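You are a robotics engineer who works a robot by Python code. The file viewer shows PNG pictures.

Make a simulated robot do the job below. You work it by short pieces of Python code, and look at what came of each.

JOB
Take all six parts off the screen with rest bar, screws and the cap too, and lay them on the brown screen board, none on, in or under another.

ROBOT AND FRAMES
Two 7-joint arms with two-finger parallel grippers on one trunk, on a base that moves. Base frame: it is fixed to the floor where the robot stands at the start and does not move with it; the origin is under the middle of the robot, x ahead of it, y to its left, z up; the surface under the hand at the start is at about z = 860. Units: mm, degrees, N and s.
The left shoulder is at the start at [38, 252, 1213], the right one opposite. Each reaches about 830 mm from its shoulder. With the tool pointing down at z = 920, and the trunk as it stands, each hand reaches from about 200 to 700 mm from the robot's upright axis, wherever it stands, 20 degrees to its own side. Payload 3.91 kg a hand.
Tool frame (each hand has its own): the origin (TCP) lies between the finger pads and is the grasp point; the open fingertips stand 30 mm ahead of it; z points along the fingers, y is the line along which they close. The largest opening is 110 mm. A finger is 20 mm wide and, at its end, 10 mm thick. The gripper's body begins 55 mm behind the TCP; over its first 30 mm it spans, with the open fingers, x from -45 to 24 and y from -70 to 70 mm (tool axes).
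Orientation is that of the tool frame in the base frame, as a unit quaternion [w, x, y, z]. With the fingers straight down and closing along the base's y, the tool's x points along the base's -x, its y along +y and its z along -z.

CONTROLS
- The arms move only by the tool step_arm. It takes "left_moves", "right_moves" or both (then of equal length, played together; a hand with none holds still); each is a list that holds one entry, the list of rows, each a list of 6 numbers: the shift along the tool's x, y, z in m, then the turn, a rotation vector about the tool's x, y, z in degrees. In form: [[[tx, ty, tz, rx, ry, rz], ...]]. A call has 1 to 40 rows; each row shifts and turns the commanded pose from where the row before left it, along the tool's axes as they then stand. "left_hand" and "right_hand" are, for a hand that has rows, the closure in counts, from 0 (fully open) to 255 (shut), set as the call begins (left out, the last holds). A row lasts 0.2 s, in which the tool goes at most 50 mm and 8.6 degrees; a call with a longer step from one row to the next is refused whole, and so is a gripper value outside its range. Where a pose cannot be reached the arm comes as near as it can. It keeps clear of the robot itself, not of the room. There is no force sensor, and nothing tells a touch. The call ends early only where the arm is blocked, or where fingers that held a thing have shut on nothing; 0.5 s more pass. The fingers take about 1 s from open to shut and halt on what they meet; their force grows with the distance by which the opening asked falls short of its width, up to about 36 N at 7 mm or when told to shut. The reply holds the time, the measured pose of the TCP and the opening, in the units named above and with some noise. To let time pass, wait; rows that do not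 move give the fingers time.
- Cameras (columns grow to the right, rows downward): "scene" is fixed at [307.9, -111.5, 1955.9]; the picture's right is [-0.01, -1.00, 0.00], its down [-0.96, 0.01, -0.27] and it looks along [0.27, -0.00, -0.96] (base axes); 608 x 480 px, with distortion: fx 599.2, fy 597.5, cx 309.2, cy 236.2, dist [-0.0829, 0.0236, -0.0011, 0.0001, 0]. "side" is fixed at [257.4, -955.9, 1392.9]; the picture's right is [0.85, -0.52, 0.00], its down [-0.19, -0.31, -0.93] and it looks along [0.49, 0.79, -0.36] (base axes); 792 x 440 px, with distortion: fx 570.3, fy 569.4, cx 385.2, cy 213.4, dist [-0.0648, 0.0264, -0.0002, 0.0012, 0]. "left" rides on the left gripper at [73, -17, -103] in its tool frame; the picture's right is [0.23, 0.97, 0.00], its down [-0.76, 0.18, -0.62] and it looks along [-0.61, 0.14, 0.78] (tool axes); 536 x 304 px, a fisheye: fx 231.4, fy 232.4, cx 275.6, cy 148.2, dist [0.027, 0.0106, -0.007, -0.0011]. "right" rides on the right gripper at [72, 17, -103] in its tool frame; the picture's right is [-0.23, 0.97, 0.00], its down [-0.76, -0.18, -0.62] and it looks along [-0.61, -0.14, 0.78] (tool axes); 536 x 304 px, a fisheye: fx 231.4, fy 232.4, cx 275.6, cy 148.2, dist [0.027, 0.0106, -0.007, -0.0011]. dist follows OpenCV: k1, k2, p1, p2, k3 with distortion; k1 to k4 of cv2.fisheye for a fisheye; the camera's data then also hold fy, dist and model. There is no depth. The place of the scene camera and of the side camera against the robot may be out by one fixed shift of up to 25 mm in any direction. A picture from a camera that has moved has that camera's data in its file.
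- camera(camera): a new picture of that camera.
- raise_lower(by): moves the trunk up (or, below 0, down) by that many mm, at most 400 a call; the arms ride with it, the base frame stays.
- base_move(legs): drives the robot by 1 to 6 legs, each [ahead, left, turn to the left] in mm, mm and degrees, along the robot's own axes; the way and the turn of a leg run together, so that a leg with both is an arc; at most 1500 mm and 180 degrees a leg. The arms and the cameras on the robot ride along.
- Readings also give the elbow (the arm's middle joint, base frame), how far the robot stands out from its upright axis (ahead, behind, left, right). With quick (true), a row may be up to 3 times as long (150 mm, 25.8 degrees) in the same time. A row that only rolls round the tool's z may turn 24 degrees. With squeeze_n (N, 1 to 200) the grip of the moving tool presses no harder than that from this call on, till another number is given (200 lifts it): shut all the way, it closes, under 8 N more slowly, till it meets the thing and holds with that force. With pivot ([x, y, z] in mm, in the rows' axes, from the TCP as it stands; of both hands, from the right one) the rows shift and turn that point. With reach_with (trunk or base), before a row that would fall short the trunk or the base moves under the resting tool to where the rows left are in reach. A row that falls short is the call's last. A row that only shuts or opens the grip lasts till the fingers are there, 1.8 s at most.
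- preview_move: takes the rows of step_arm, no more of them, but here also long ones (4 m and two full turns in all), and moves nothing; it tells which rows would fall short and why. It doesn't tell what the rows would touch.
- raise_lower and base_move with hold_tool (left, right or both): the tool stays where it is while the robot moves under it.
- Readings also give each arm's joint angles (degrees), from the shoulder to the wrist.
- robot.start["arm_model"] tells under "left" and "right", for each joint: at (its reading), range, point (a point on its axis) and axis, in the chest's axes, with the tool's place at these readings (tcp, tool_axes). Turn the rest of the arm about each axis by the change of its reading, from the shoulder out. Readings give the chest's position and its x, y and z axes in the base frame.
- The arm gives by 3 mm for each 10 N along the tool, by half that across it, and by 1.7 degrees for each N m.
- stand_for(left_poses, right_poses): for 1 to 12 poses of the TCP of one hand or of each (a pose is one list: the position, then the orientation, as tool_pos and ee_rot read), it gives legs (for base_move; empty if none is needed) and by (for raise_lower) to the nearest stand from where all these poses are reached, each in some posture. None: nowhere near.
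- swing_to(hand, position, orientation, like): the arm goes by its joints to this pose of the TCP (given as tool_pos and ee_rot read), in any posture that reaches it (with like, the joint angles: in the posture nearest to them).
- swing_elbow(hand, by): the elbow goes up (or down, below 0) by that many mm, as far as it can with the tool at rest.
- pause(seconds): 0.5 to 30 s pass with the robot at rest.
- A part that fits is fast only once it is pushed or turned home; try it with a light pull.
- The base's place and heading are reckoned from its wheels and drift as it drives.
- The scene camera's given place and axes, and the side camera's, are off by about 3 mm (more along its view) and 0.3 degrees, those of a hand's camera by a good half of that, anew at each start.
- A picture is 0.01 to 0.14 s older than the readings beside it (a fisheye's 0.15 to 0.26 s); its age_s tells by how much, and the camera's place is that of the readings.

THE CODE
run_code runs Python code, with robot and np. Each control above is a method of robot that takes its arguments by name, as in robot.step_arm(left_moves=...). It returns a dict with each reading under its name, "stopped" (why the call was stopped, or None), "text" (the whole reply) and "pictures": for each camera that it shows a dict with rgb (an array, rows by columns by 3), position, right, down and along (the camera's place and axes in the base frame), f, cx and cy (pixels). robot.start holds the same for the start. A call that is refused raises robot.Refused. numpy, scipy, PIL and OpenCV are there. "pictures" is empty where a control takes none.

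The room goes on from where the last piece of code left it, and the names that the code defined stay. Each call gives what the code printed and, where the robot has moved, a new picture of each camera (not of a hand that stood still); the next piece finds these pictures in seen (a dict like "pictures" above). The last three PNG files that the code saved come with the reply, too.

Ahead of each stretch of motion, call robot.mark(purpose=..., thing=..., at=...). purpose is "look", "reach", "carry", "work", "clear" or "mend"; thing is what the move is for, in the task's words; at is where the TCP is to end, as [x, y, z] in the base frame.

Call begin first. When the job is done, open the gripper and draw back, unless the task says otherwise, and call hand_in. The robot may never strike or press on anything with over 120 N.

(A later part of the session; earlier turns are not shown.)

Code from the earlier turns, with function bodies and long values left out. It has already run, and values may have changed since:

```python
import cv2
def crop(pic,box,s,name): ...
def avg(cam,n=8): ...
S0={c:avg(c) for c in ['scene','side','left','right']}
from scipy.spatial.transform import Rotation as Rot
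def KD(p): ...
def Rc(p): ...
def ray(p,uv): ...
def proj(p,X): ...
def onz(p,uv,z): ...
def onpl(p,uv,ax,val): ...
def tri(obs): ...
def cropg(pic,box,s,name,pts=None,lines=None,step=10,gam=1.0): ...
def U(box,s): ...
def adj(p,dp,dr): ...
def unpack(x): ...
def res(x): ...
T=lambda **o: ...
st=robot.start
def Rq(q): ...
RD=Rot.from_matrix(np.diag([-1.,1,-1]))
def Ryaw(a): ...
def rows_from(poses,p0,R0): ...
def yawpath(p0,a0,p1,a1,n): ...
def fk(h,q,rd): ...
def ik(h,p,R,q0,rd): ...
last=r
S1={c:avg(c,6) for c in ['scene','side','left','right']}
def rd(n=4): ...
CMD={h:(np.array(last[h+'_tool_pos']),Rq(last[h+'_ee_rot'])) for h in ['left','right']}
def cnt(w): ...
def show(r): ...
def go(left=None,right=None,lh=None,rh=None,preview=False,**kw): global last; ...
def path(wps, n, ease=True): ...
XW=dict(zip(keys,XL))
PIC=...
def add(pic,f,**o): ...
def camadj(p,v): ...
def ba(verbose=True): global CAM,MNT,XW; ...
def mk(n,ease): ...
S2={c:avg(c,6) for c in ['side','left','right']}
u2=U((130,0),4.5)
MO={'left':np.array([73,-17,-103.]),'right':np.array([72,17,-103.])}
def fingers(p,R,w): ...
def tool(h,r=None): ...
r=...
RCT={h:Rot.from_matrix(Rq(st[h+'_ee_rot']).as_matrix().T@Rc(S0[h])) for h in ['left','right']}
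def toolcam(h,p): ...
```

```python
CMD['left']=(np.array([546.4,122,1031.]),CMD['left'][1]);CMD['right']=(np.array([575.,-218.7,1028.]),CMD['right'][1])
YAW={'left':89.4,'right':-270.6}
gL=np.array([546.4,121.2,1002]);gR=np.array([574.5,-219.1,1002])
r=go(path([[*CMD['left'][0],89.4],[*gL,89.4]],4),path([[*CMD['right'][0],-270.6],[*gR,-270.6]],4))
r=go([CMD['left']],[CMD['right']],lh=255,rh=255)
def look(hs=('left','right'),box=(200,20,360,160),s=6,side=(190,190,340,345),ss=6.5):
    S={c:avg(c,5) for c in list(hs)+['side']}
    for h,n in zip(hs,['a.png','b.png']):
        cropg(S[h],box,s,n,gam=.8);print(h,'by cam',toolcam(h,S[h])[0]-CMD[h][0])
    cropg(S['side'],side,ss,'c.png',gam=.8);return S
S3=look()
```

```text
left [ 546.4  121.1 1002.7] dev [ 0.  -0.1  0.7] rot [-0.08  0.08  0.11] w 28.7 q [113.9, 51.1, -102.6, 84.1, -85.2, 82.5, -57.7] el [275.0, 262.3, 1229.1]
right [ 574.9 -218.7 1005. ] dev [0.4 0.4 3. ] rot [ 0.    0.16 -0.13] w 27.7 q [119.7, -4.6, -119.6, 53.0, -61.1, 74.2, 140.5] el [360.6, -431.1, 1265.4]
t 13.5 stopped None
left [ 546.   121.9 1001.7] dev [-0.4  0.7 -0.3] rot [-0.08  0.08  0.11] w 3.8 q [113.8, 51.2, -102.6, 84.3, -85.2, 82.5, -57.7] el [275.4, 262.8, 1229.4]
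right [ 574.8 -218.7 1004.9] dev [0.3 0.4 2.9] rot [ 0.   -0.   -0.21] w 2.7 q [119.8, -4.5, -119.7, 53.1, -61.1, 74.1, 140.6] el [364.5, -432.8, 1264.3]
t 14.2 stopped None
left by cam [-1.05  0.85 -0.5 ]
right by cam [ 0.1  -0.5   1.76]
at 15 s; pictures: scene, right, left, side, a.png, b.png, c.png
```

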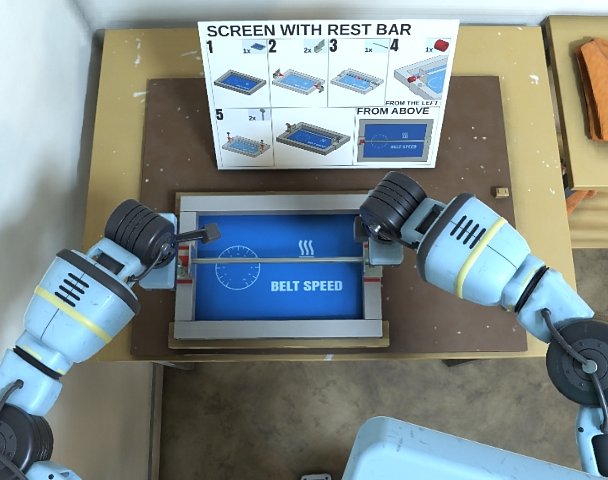

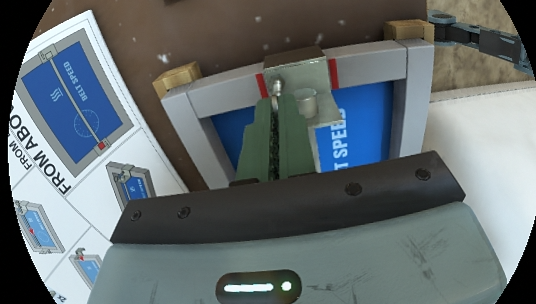

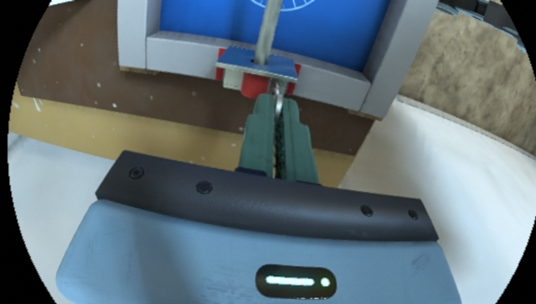

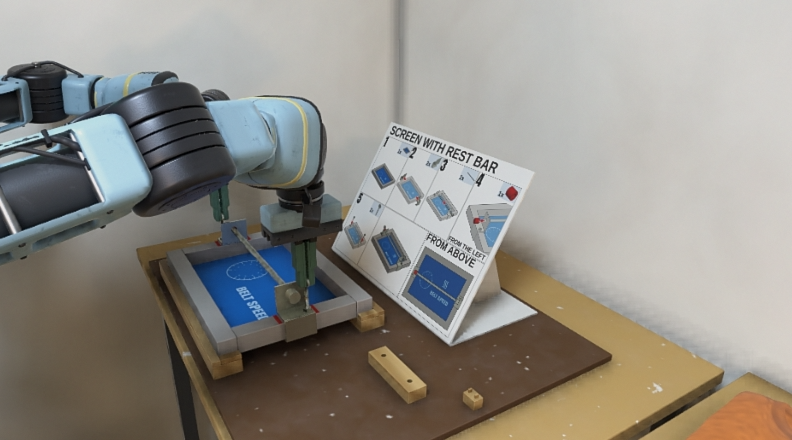

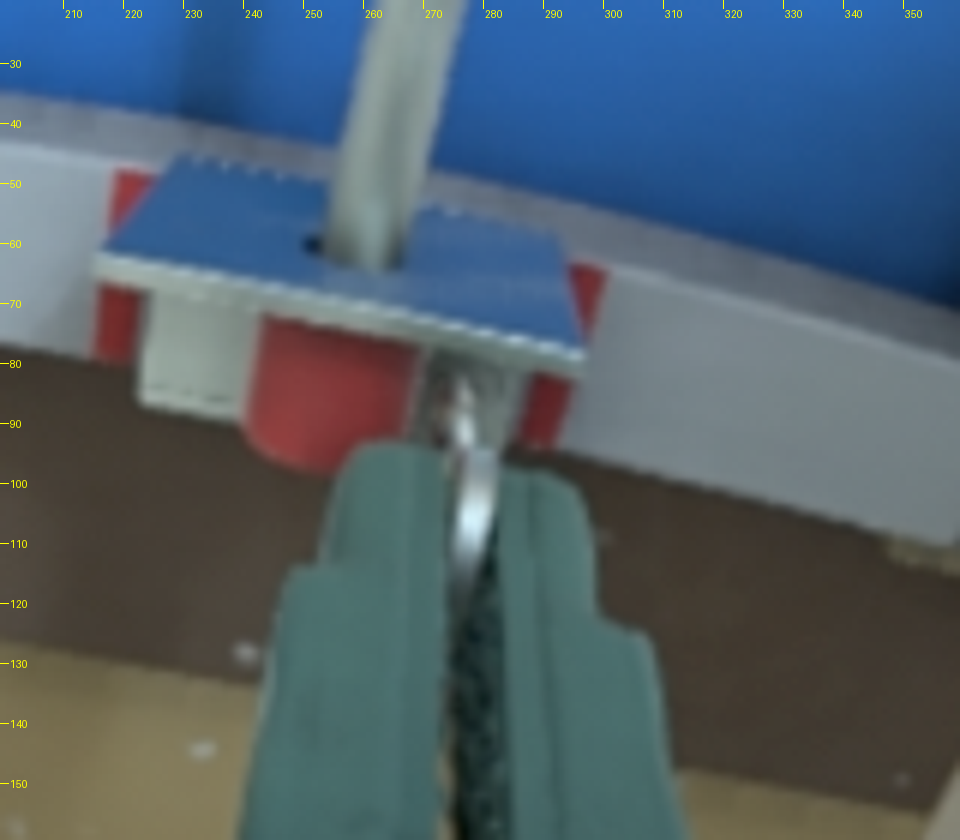

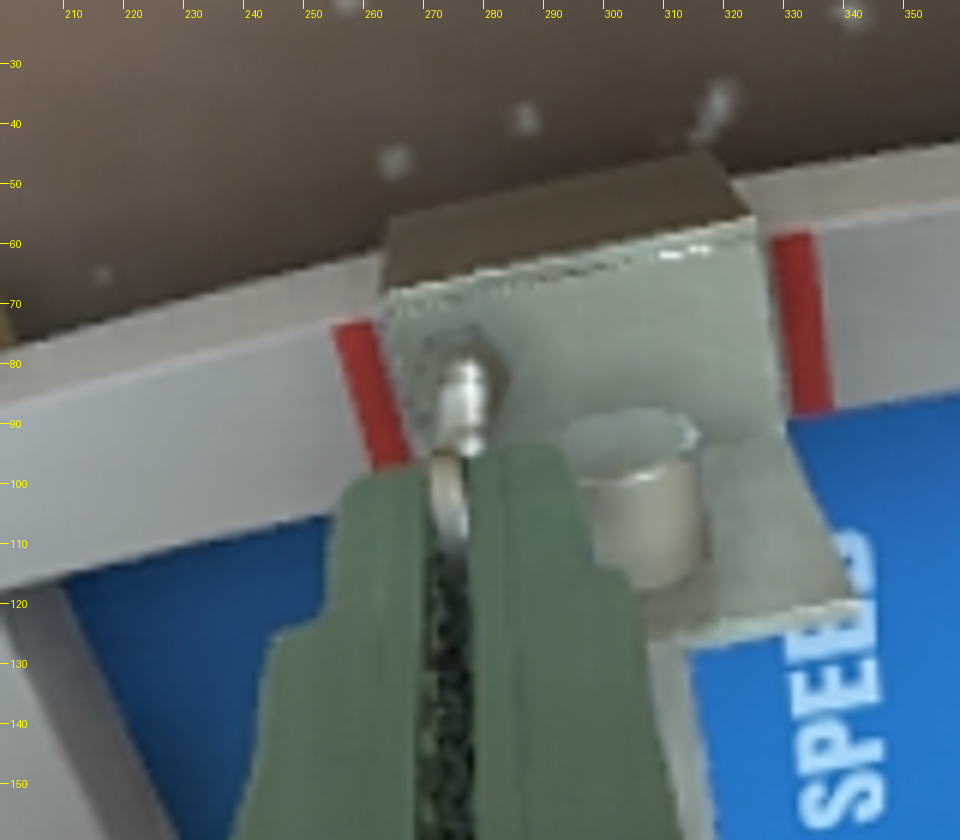

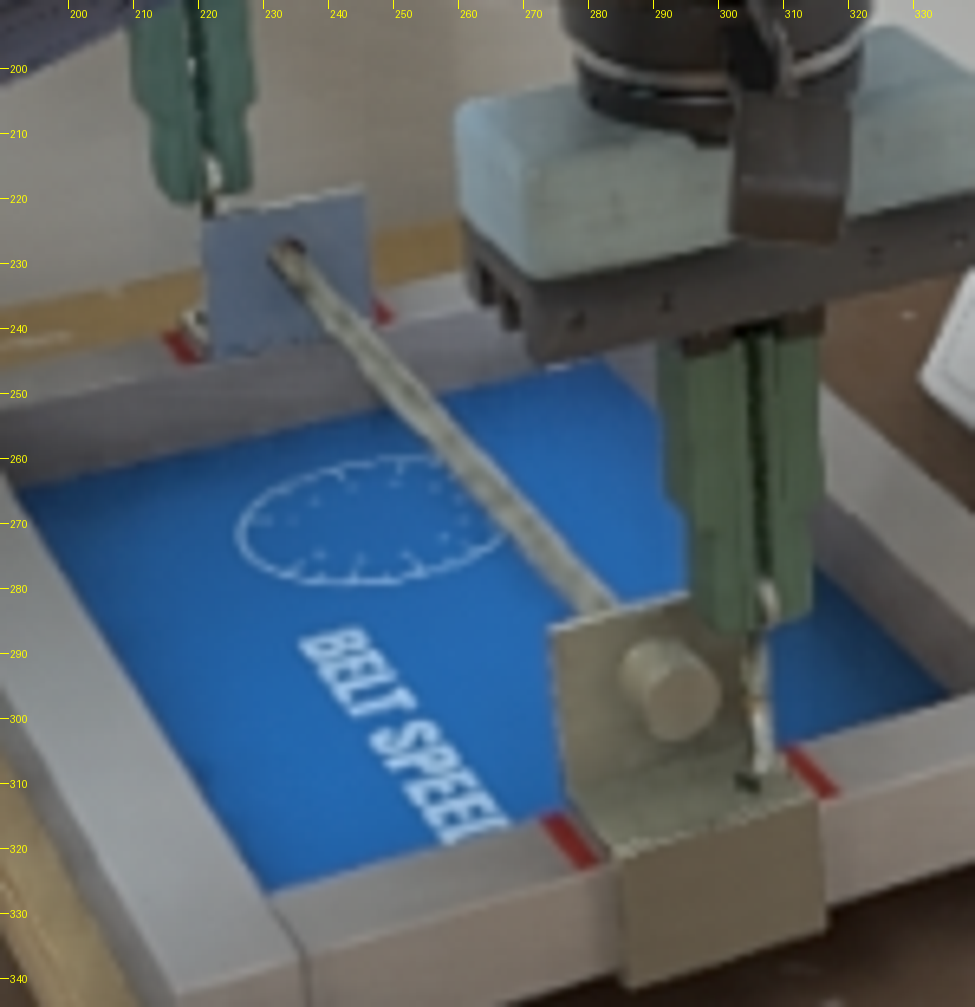

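```python
robot.mark(purpose='work',thing='screws',at=[546.4,121.2,1003])
def roll(h,a,dz,n):
    p,R=CMD[h];return [(p+R.apply([0,0,-dz*t]),R*Rot.from_euler('z',-a*t,degrees=True)) for t in np.linspace(0,1,n+1)[1:]]
try: r=go(roll('left',220,1.2,15),roll('right',300,1.6,15))
except robot.Refused as e:
    print(e); r=go(roll('left',220,0,15),roll('right',300,0,15))
YAW['left']+=220;YAW['right']+=300
S4=look()
```

```text
left [ 546.   120.3 1002.5] dev [-0.4 -0.9 -0.7] rot [ 0.31  0.11 -0.07] w 3.8 q [116.9, 50.3, -107.5, 84.2, -83.2, 80.5, 162.2] el [271.9, 258.9, 1239.1]
right [ 574.4 -218.3 1004.9] dev [-0.1  0.8  1.3] rot [-0.17  0.19  0.03] w 2.7 q [110.6, -1.4, -99.9, 52.9, -81.6, 84.0, -156.3] el [371.1, -445.7, 1223.4]
t 18.0 stopped None
left by cam [ 1.69  0.02 -1.14]
right by cam [-1.24  2.53 -0.02]
at 18 s; pictures: scene, right, left, side, a.png, b.png, c.png
```

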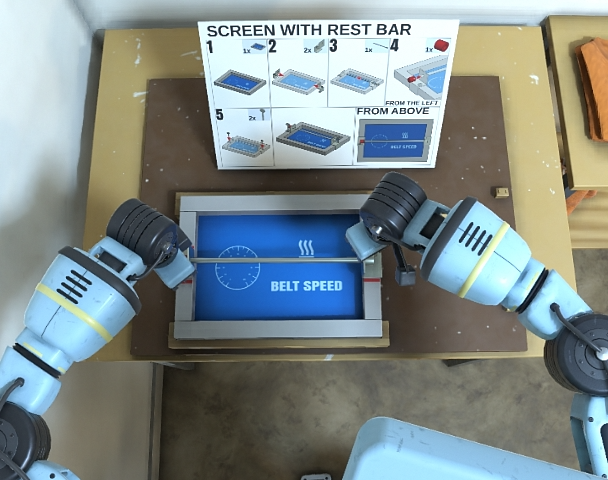

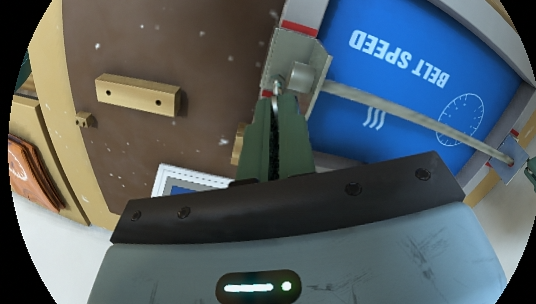

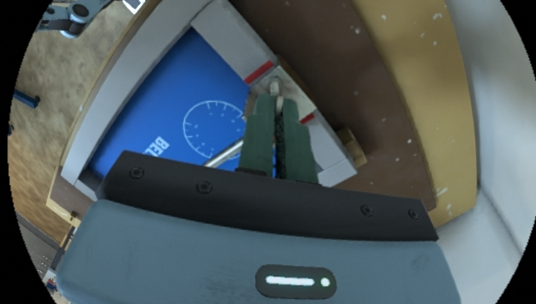

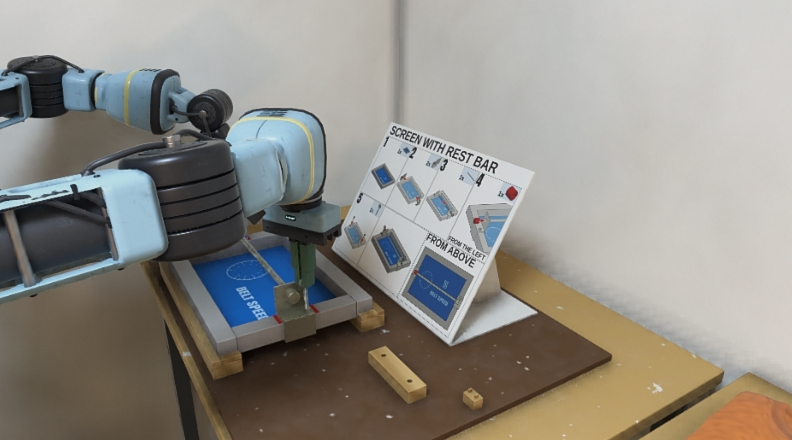

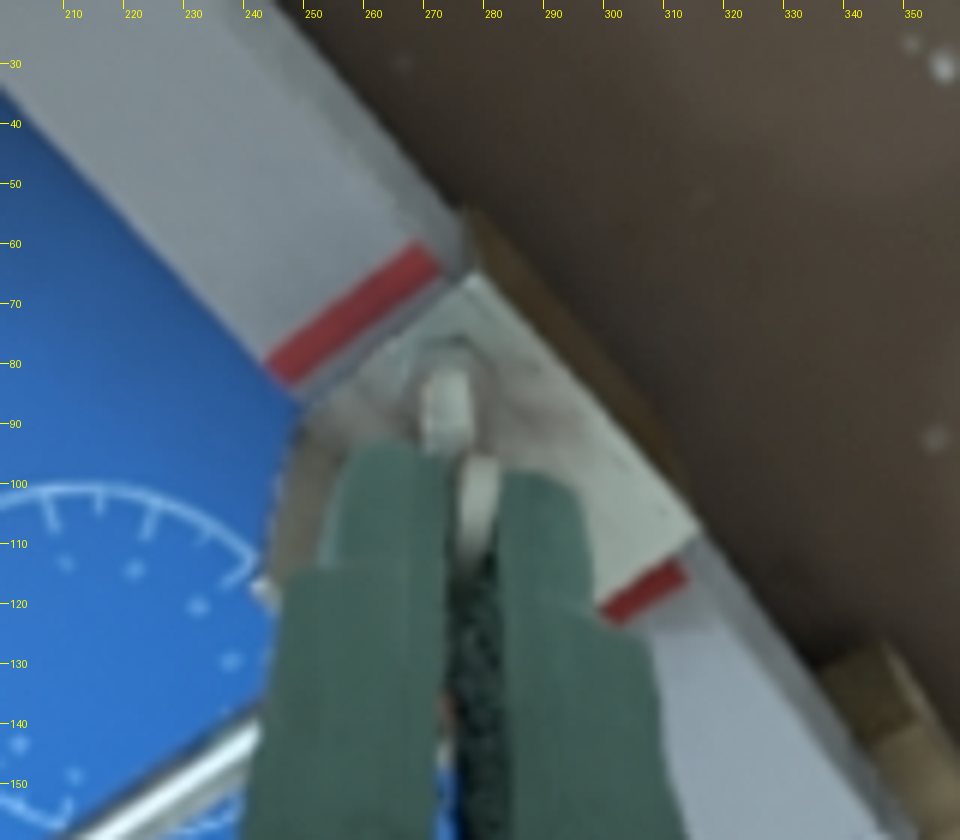

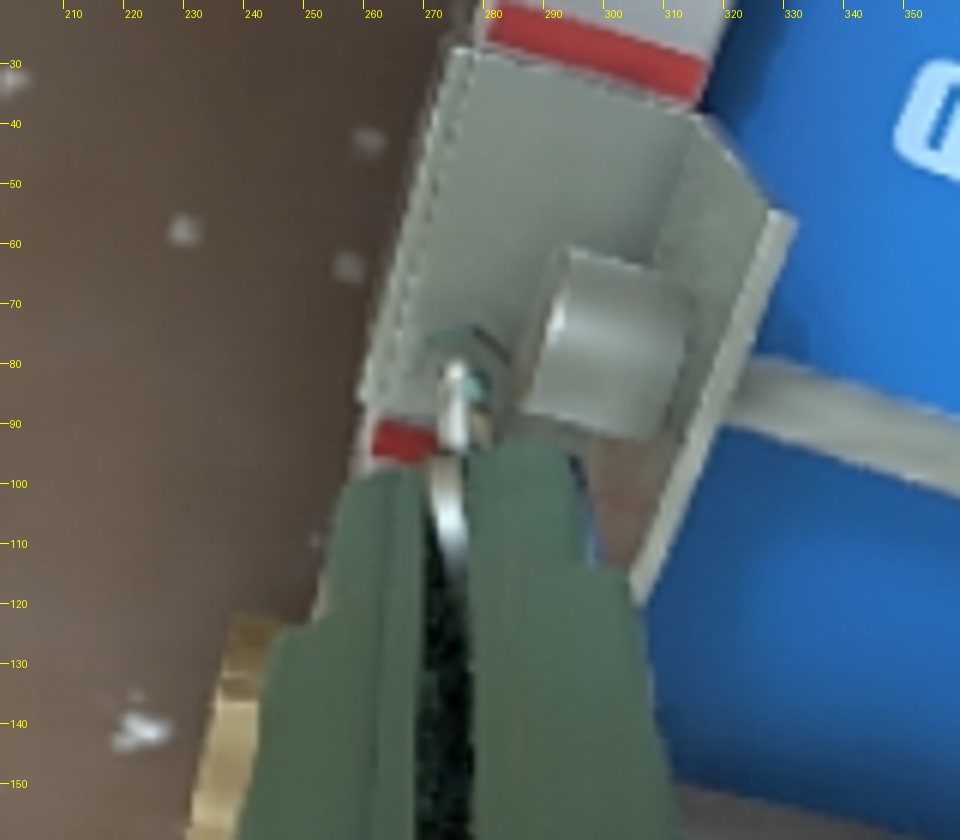

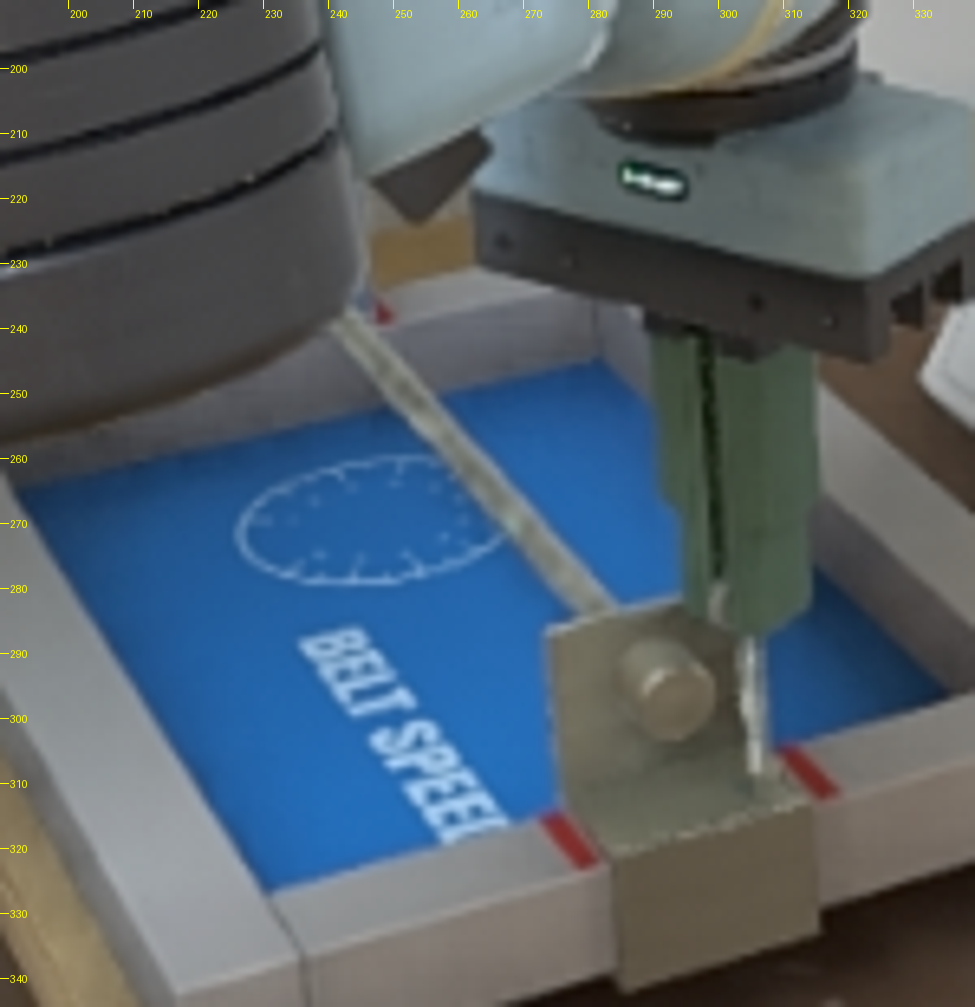

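```python
r=go(roll('left',0,3,2),roll('right',0,3,2))
S5=look()
def shift(A,B,box):
    g=lambda p:cv2.cvtColor(p['rgb'],cv2.COLOR_RGB2GRAY).astype(np.float32)
    a=g(A)[box[1]:box[3],box[0]:box[2]];W=np.array([[1,0,box[0]],[0,1,box[1]]],np.float32)
    try: c,W=cv2.findTransformECC(a,g(B),W,cv2.MOTION_TRANSLATION,(3,200,1e-6),None,3)
    except cv2.error: return None
    return W[:,2]-box[:2],round(c,3)
print('side: hand',shift(S4['side'],S5['side'],(265,210,325,245)),'bracket',shift(S4['side'],S5['side'],(282,325,320,345)),'frame',shift(S4['side'],S5['side'],(210,320,260,345)))
print('right: board',shift(S4['right'],S5['right'],(140,70,190,125)),'bracket',shift(S4['right'],S5['right'],(290,50,335,92)))
print('left: board',shift(S4['left'],S5['left'],(345,20,400,70)),'frame',shift(S4['left'],S5['left'],(235,50,270,85)))
print(proj(S4['left'],[[531,116,921],[531,116,918]]),proj(S4['right'],[[557,-210,960],[557,-210,957]]))
```

```text
left [ 546.1  121.4 1003.8] dev [-0.3  0.2 -2.4] rot [-0.01  0.26 -0.07] w 3.8 q [117.0, 50.5, -107.3, 84.1, -82.9, 80.8, 161.9] el [274.1, 263.5, 1241.6]
right [ 574.5 -217.2 1004.7] dev [ 0.   1.9 -1.9] rot [-0.22 -0.06  0.03] w 2.7 q [110.8, -1.3, -100.0, 53.4, -81.7, 83.8, -155.9] el [366.5, -446.6, 1223.3]
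t 18.7 stopped None
left by cam [ 1.19  1.49 -1.65]
right by cam [-1.25  2.   -1.37]
side: hand (array([ 0.19, -0.82]), 0.995) bracket (array([ 0.06, -0.55]), 0.997) frame (array([ 0.09, -0.4 ]), 0.998)
right: board (array([-1.63, -2.46]), 0.996) bracket (array([1.1 , 0.78]), 0.947)
left: board (array([0.76, 1.29]), 0.999) frame (array([ 0.72, -0.98]), 0.991)
[[258.23  70.65]
 [258.46  69.48]] [[291.66  82.58]
 [291.4   80.93]]
at 19 s; pictures: scene, side, a.png, b.png, c.png
```

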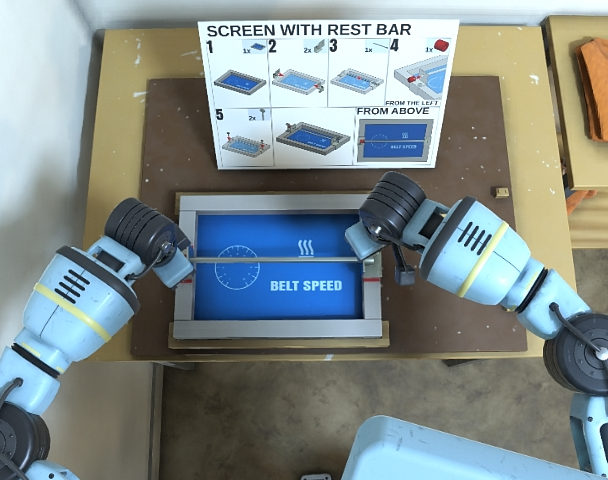

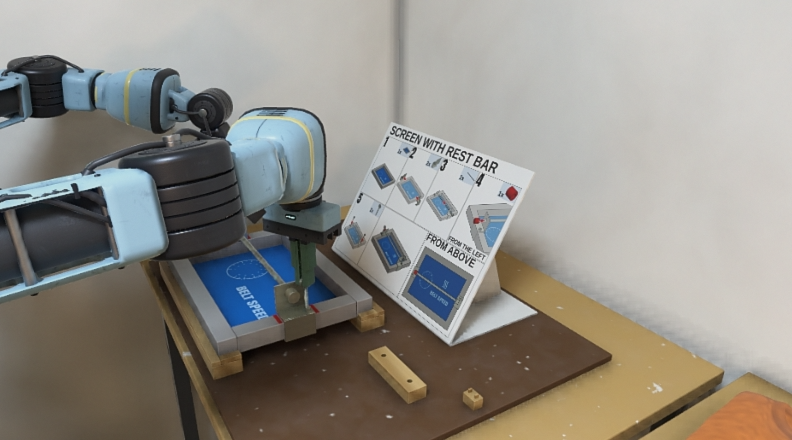

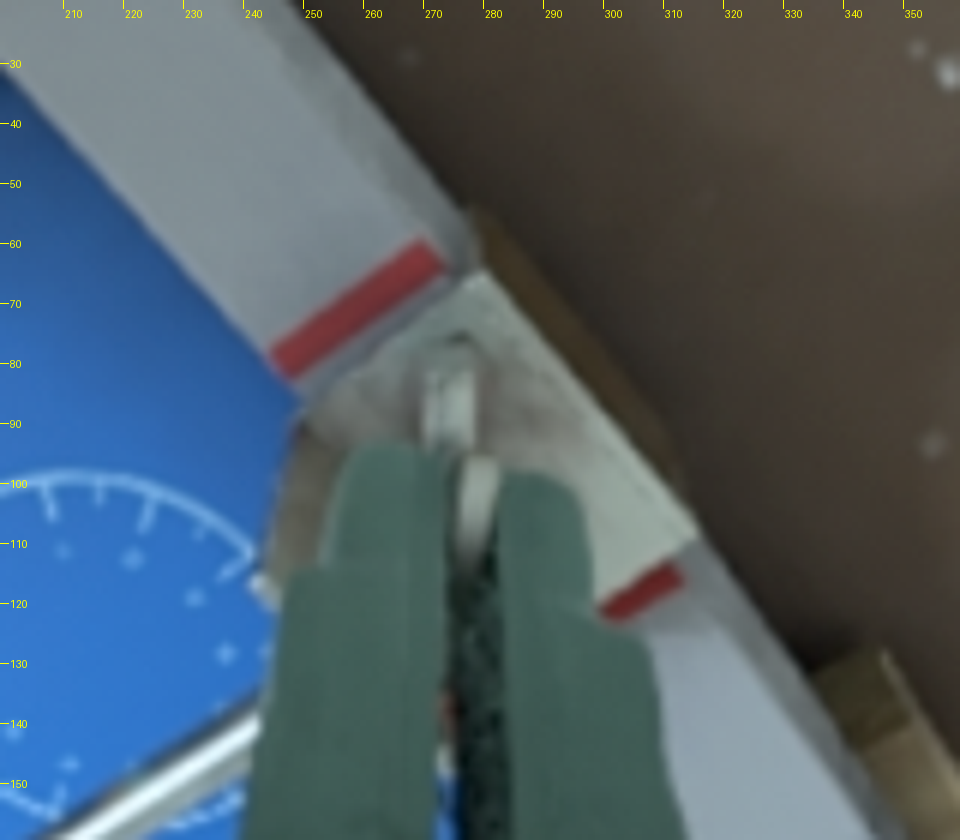

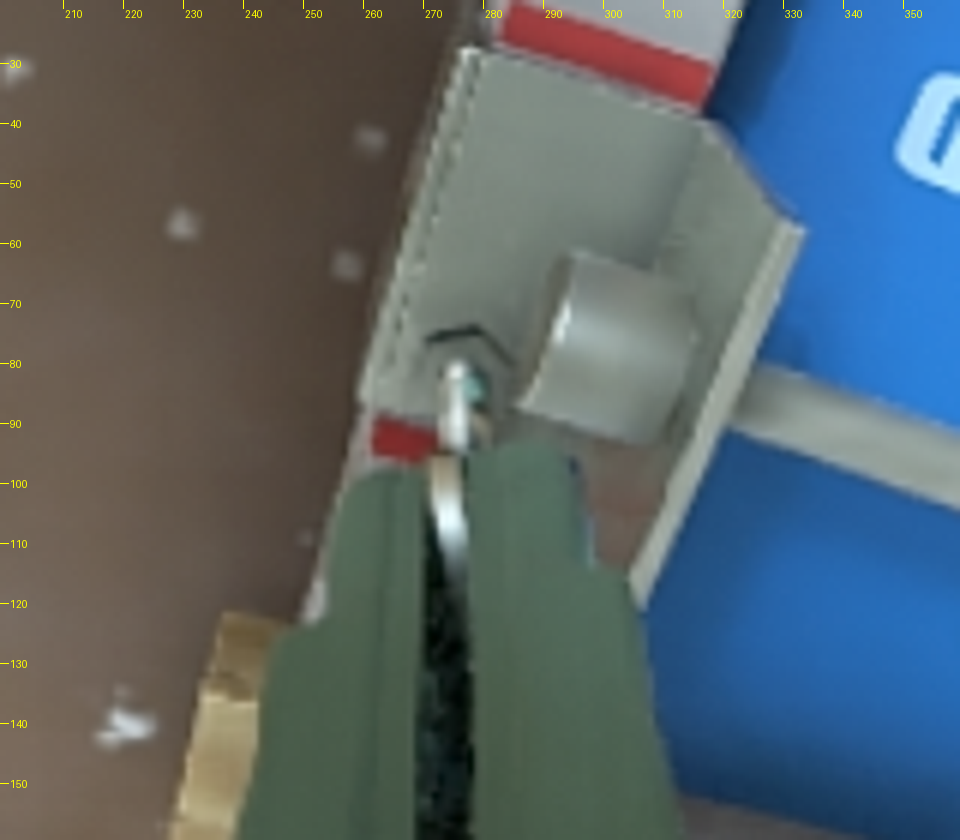

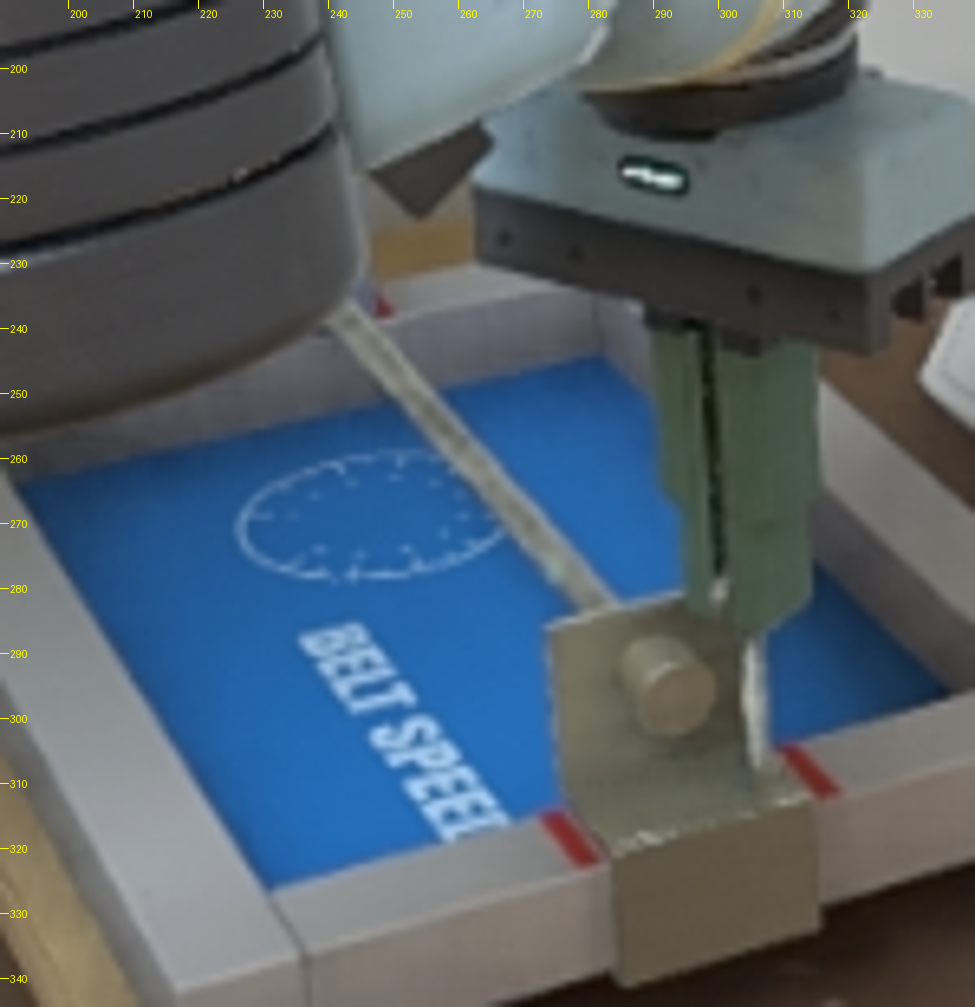

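```python
r=go(roll('left',0,-3.5,1),roll('right',0,-3.7,1))
def regrip(hs,dz={'left':0,'right':0}):
    a={h:[CMD[h]]+roll(h,-180,dz[h],8) for h in hs}
    r=go(a.get('left'),a.get('right'),lh=cnt(37),rh=cnt(37))
    if r['stopped']: return r
    return go(*[[CMD[h]] if h in hs else None for h in('left','right')],lh=255,rh=255)
def stroke(hs,dz=2.0):
    a={h:roll(h,180,dz,9) for h in hs}; return go(a.get('left'),a.get('right'))
B=('left','right')
r=regrip(B,{'left':0,'right':-2})
if not r['stopped'] and 1.5<r['left_gripper_width']<6 and 1.5<r['right_gripper_width']<6:
    r=stroke(B)
S6=look()
def cmp(A,Bb):
    print('side: hand',shift(A['side'],Bb['side'],(265,210,325,245)),'bracket',shift(A['side'],Bb['side'],(282,325,320,345)),'frame',shift(A['side'],Bb['side'],(210,320,260,345)),'dial',shift(A['side'],Bb['side'],(220,262,262,285)))
cmp(S4,S6)
```

```text
left [ 545.8  121.3 1003.1] dev [-0.6  0.1  0.4] rot [-0.26 -0.01  0.03] w 3.8 q [116.7, 50.6, -107.3, 84.2, -83.0, 80.4, 161.9] el [273.1, 260.2, 1239.4]
right [ 575.1 -218.6 1004.9] dev [0.6 0.5 2. ] rot [-0.19 -0.17 -0.08] w 2.7 q [110.6, -1.3, -100.0, 53.3, -81.8, 83.7, -155.9] el [366.5, -446.6, 1223.3]
t 19.3 stopped None
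left [ 544.4  121.3 1004. ] dev [-2.   0.1  1.3] rot [ 0.04  0.36 -0.07] w 36.8 q [113.0, 51.1, -101.5, 84.2, -85.8, 83.3, -17.7] el [273.2, 263.0, 1227.4]
right [ 575.  -218.3 1003.3] dev [0.5 0.8 2.4] rot [-0.03  0.11 -0.33] w 36.7 q [114.8, -2.8, -109.7, 52.5, -71.7, 78.9, 22.7] el [365.2, -438.5, 1243.5]
t 22.1 stopped None
left [ 543.9  120.7 1003.7] dev [-2.5 -0.5  1. ] rot [ 0.1   0.21 -0.22] w 2.8 q [113.0, 51.0, -101.5, 84.0, -85.8, 83.3, -17.8] el [272.7, 261.9, 1228.3]
right [ 575.1 -218.5 1003.4] dev [0.6 0.6 2.5] rot [-0.17  0.19  0.15] w 3.2 q [114.8, -2.8, -109.7, 52.5, -71.8, 79.0, 22.2] el [365.4, -438.2, 1245.2]
t 22.8 stopped None
left [ 543.4  121.2 1004.2] dev [-3.   0.  -0.5] rot [0.2  0.16 0.19] w 2.8 q [116.7, 50.5, -107.4, 84.2, -83.2, 80.7, 162.4] el [274.4, 258.6, 1240.3]
right [ 574.8 -218.2 1003.7] dev [0.3 0.9 0.8] rot [-0.05 -0.25 -0.22] w 2.9 q [110.7, -1.4, -100.8, 53.2, -81.2, 83.3, -155.9] el [369.4, -447.8, 1225.3]
t 25.1 stopped None
left by cam [-0.11  0.93 -1.71]
right by cam [-0.77  1.1  -1.04]
side: hand (array([-0.03,  0.59]), 0.994) bracket (array([ 1.02, -0.33]), 0.993) frame (array([ 0.32, -0.22]), 0.996) dial (array([ 0.17, -0.04]), 0.991)
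at 25 s; pictures: scene, side, a.png, b.png, c.png
```

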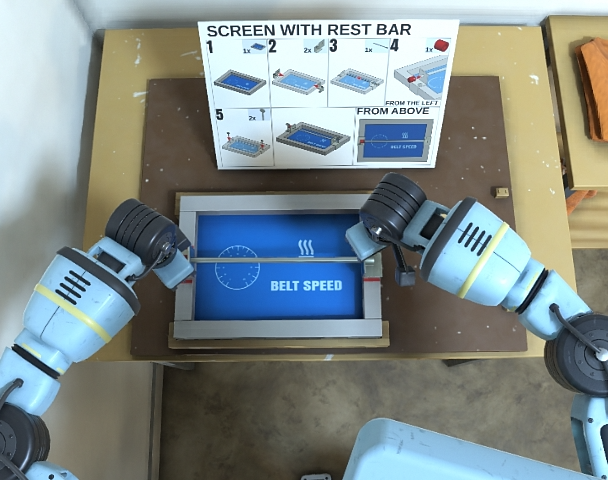

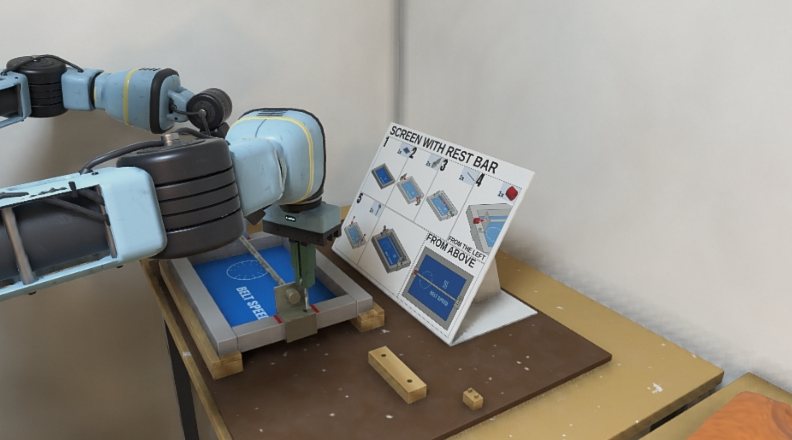

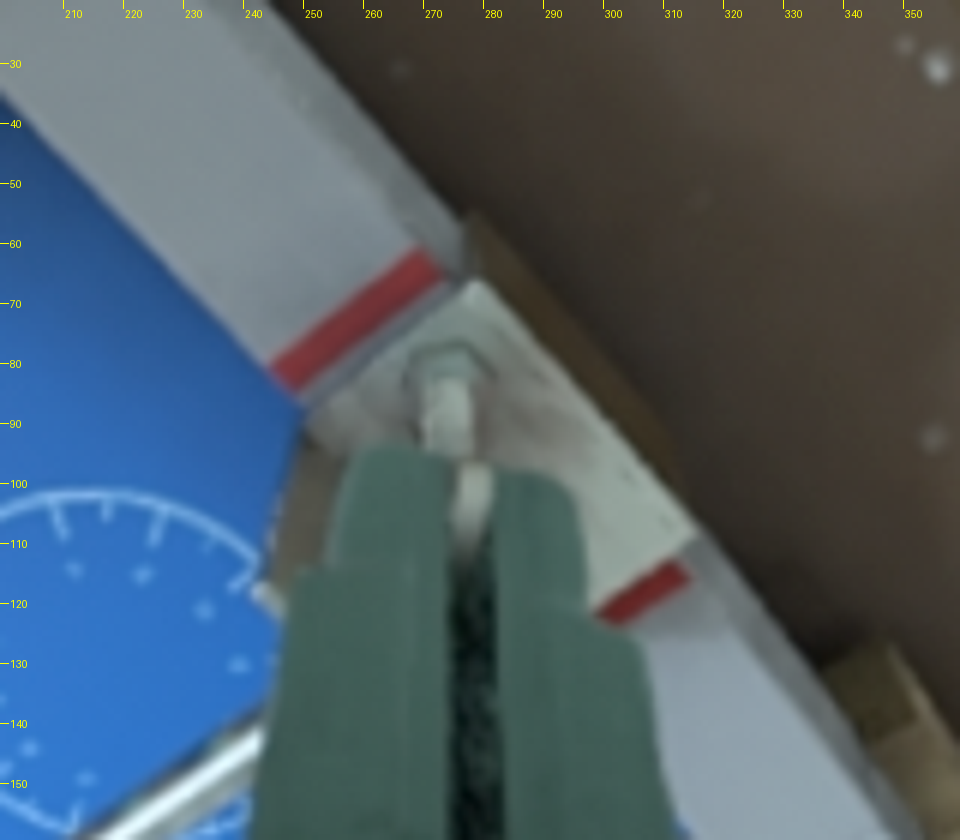

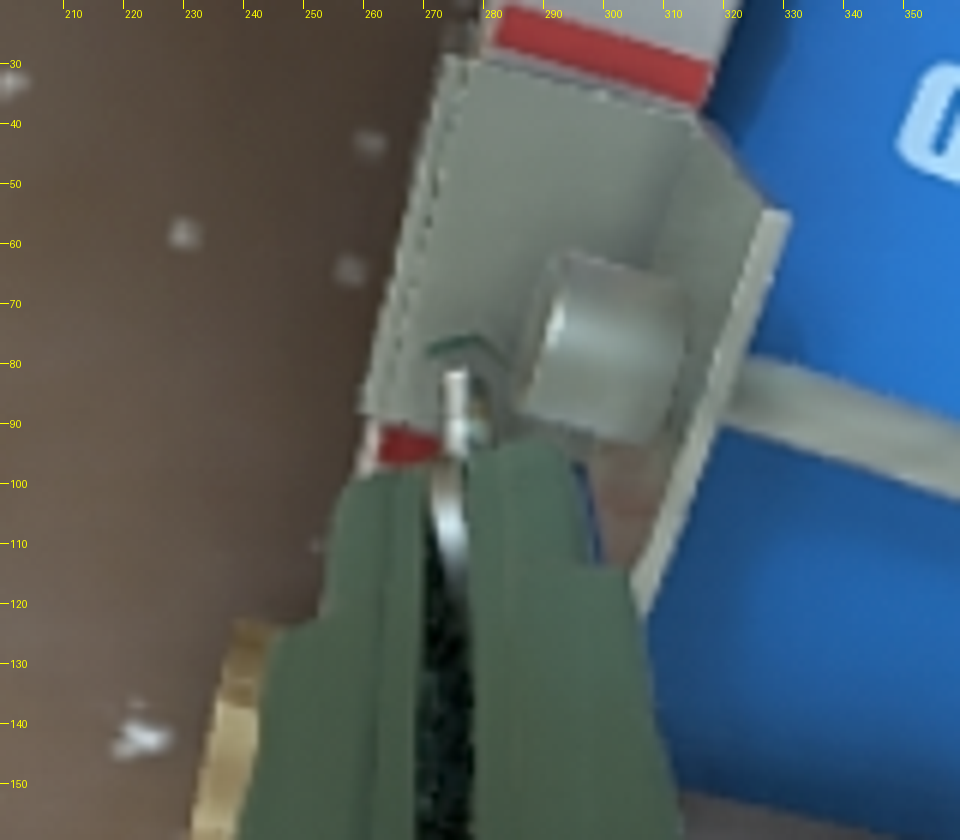

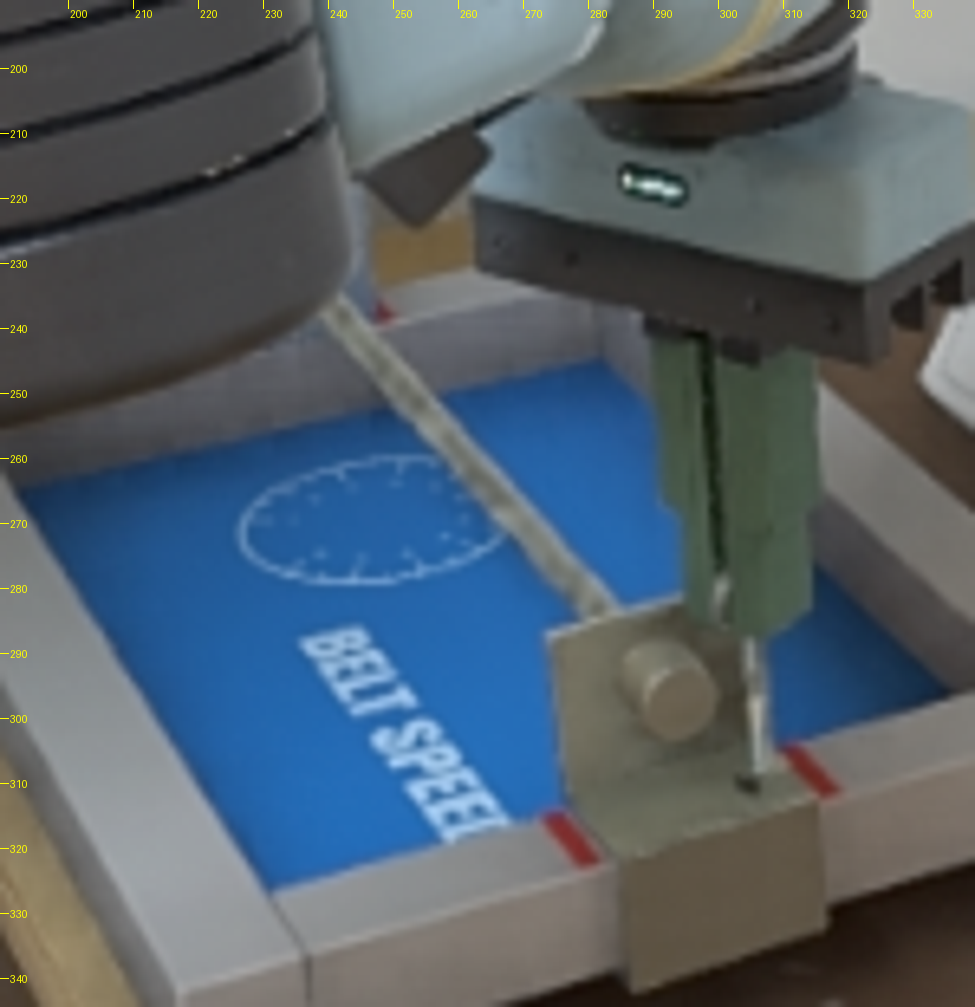

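```python
def cycle(hs,down=-1.5,up=2.2):
    r=regrip(hs,{'left':down,'right':down})
    if r['stopped'] or not all(1.5<r[h+'_gripper_width']<6 for h in hs): return
    G={c:avg(c,5) for c in list(hs)+['side']}
    z0={h:r[h+'_tool_pos'][2] for h in hs};r=stroke(hs,up)
    print('rise',{h:round(r[h+'_tool_pos'][2]-z0[h],1) for h in hs});return G
G7=cycle(B);S7=look();cmp(S6,S7)
```

```text
left [ 546.7  121.5 1001.9] dev [ 0.3  0.3 -1.3] rot [-0.11  0.31  0.03] w 36.9 q [113.1, 51.0, -101.9, 83.9, -85.4, 82.8, -17.8] el [273.2, 262.1, 1226.6]
right [ 575.6 -218.8 1001.5] dev [1.1 0.3 0.1] rot [ 0.19  0.17 -0.22] w 36.6 q [114.8, -2.6, -110.0, 52.9, -71.6, 78.5, 22.6] el [366.9, -439.7, 1245.9]
t 27.8 stopped None
left [ 546.6  121.4 1002.2] dev [ 0.2  0.2 -1. ] rot [-0.05  0.15  0.03] w 4.0 q [113.2, 51.0, -102.0, 83.9, -85.5, 82.8, -17.7] el [275.5, 260.9, 1230.8]
right [ 575.8 -219.1 1001.6] dev [1.3 0.  0.2] rot [ 0.11  0.03 -0.22] w 4.1 q [114.8, -2.6, -110.0, 52.8, -71.6, 78.5, 22.6] el [366.9, -439.7, 1245.9]
t 28.5 stopped None
left [ 544.4  121.7 1003.8] dev [-2.   0.5 -1.6] rot [0.04 0.36 0.19] w 4.0 q [116.1, 50.6, -106.1, 84.2, -83.6, 81.4, 162.5] el [274.7, 258.9, 1238.4]
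right [ 575.1 -219.2 1002.9] dev [ 0.6 -0.1 -0.7] rot [-0.14  0.08  0.03] w 4.1 q [110.3, -1.4, -99.6, 53.0, -82.1, 84.1, -156.2] el [366.6, -444.0, 1223.2]
t 31.4 stopped None
rise {'left': 1.6, 'right': 1.3}
left by cam [-0.31  0.51 -2.93]
right by cam [-1.22  1.38 -0.82]
side: hand (array([ 0.59, -0.39]), 0.992) bracket (array([-0.05, -0.27]), 0.996) frame (array([0.15, 0.18]), 0.995) dial (array([0.03, 0.  ]), 0.997)
at 31 s; pictures: scene, side, a.png, b.png, c.png
```

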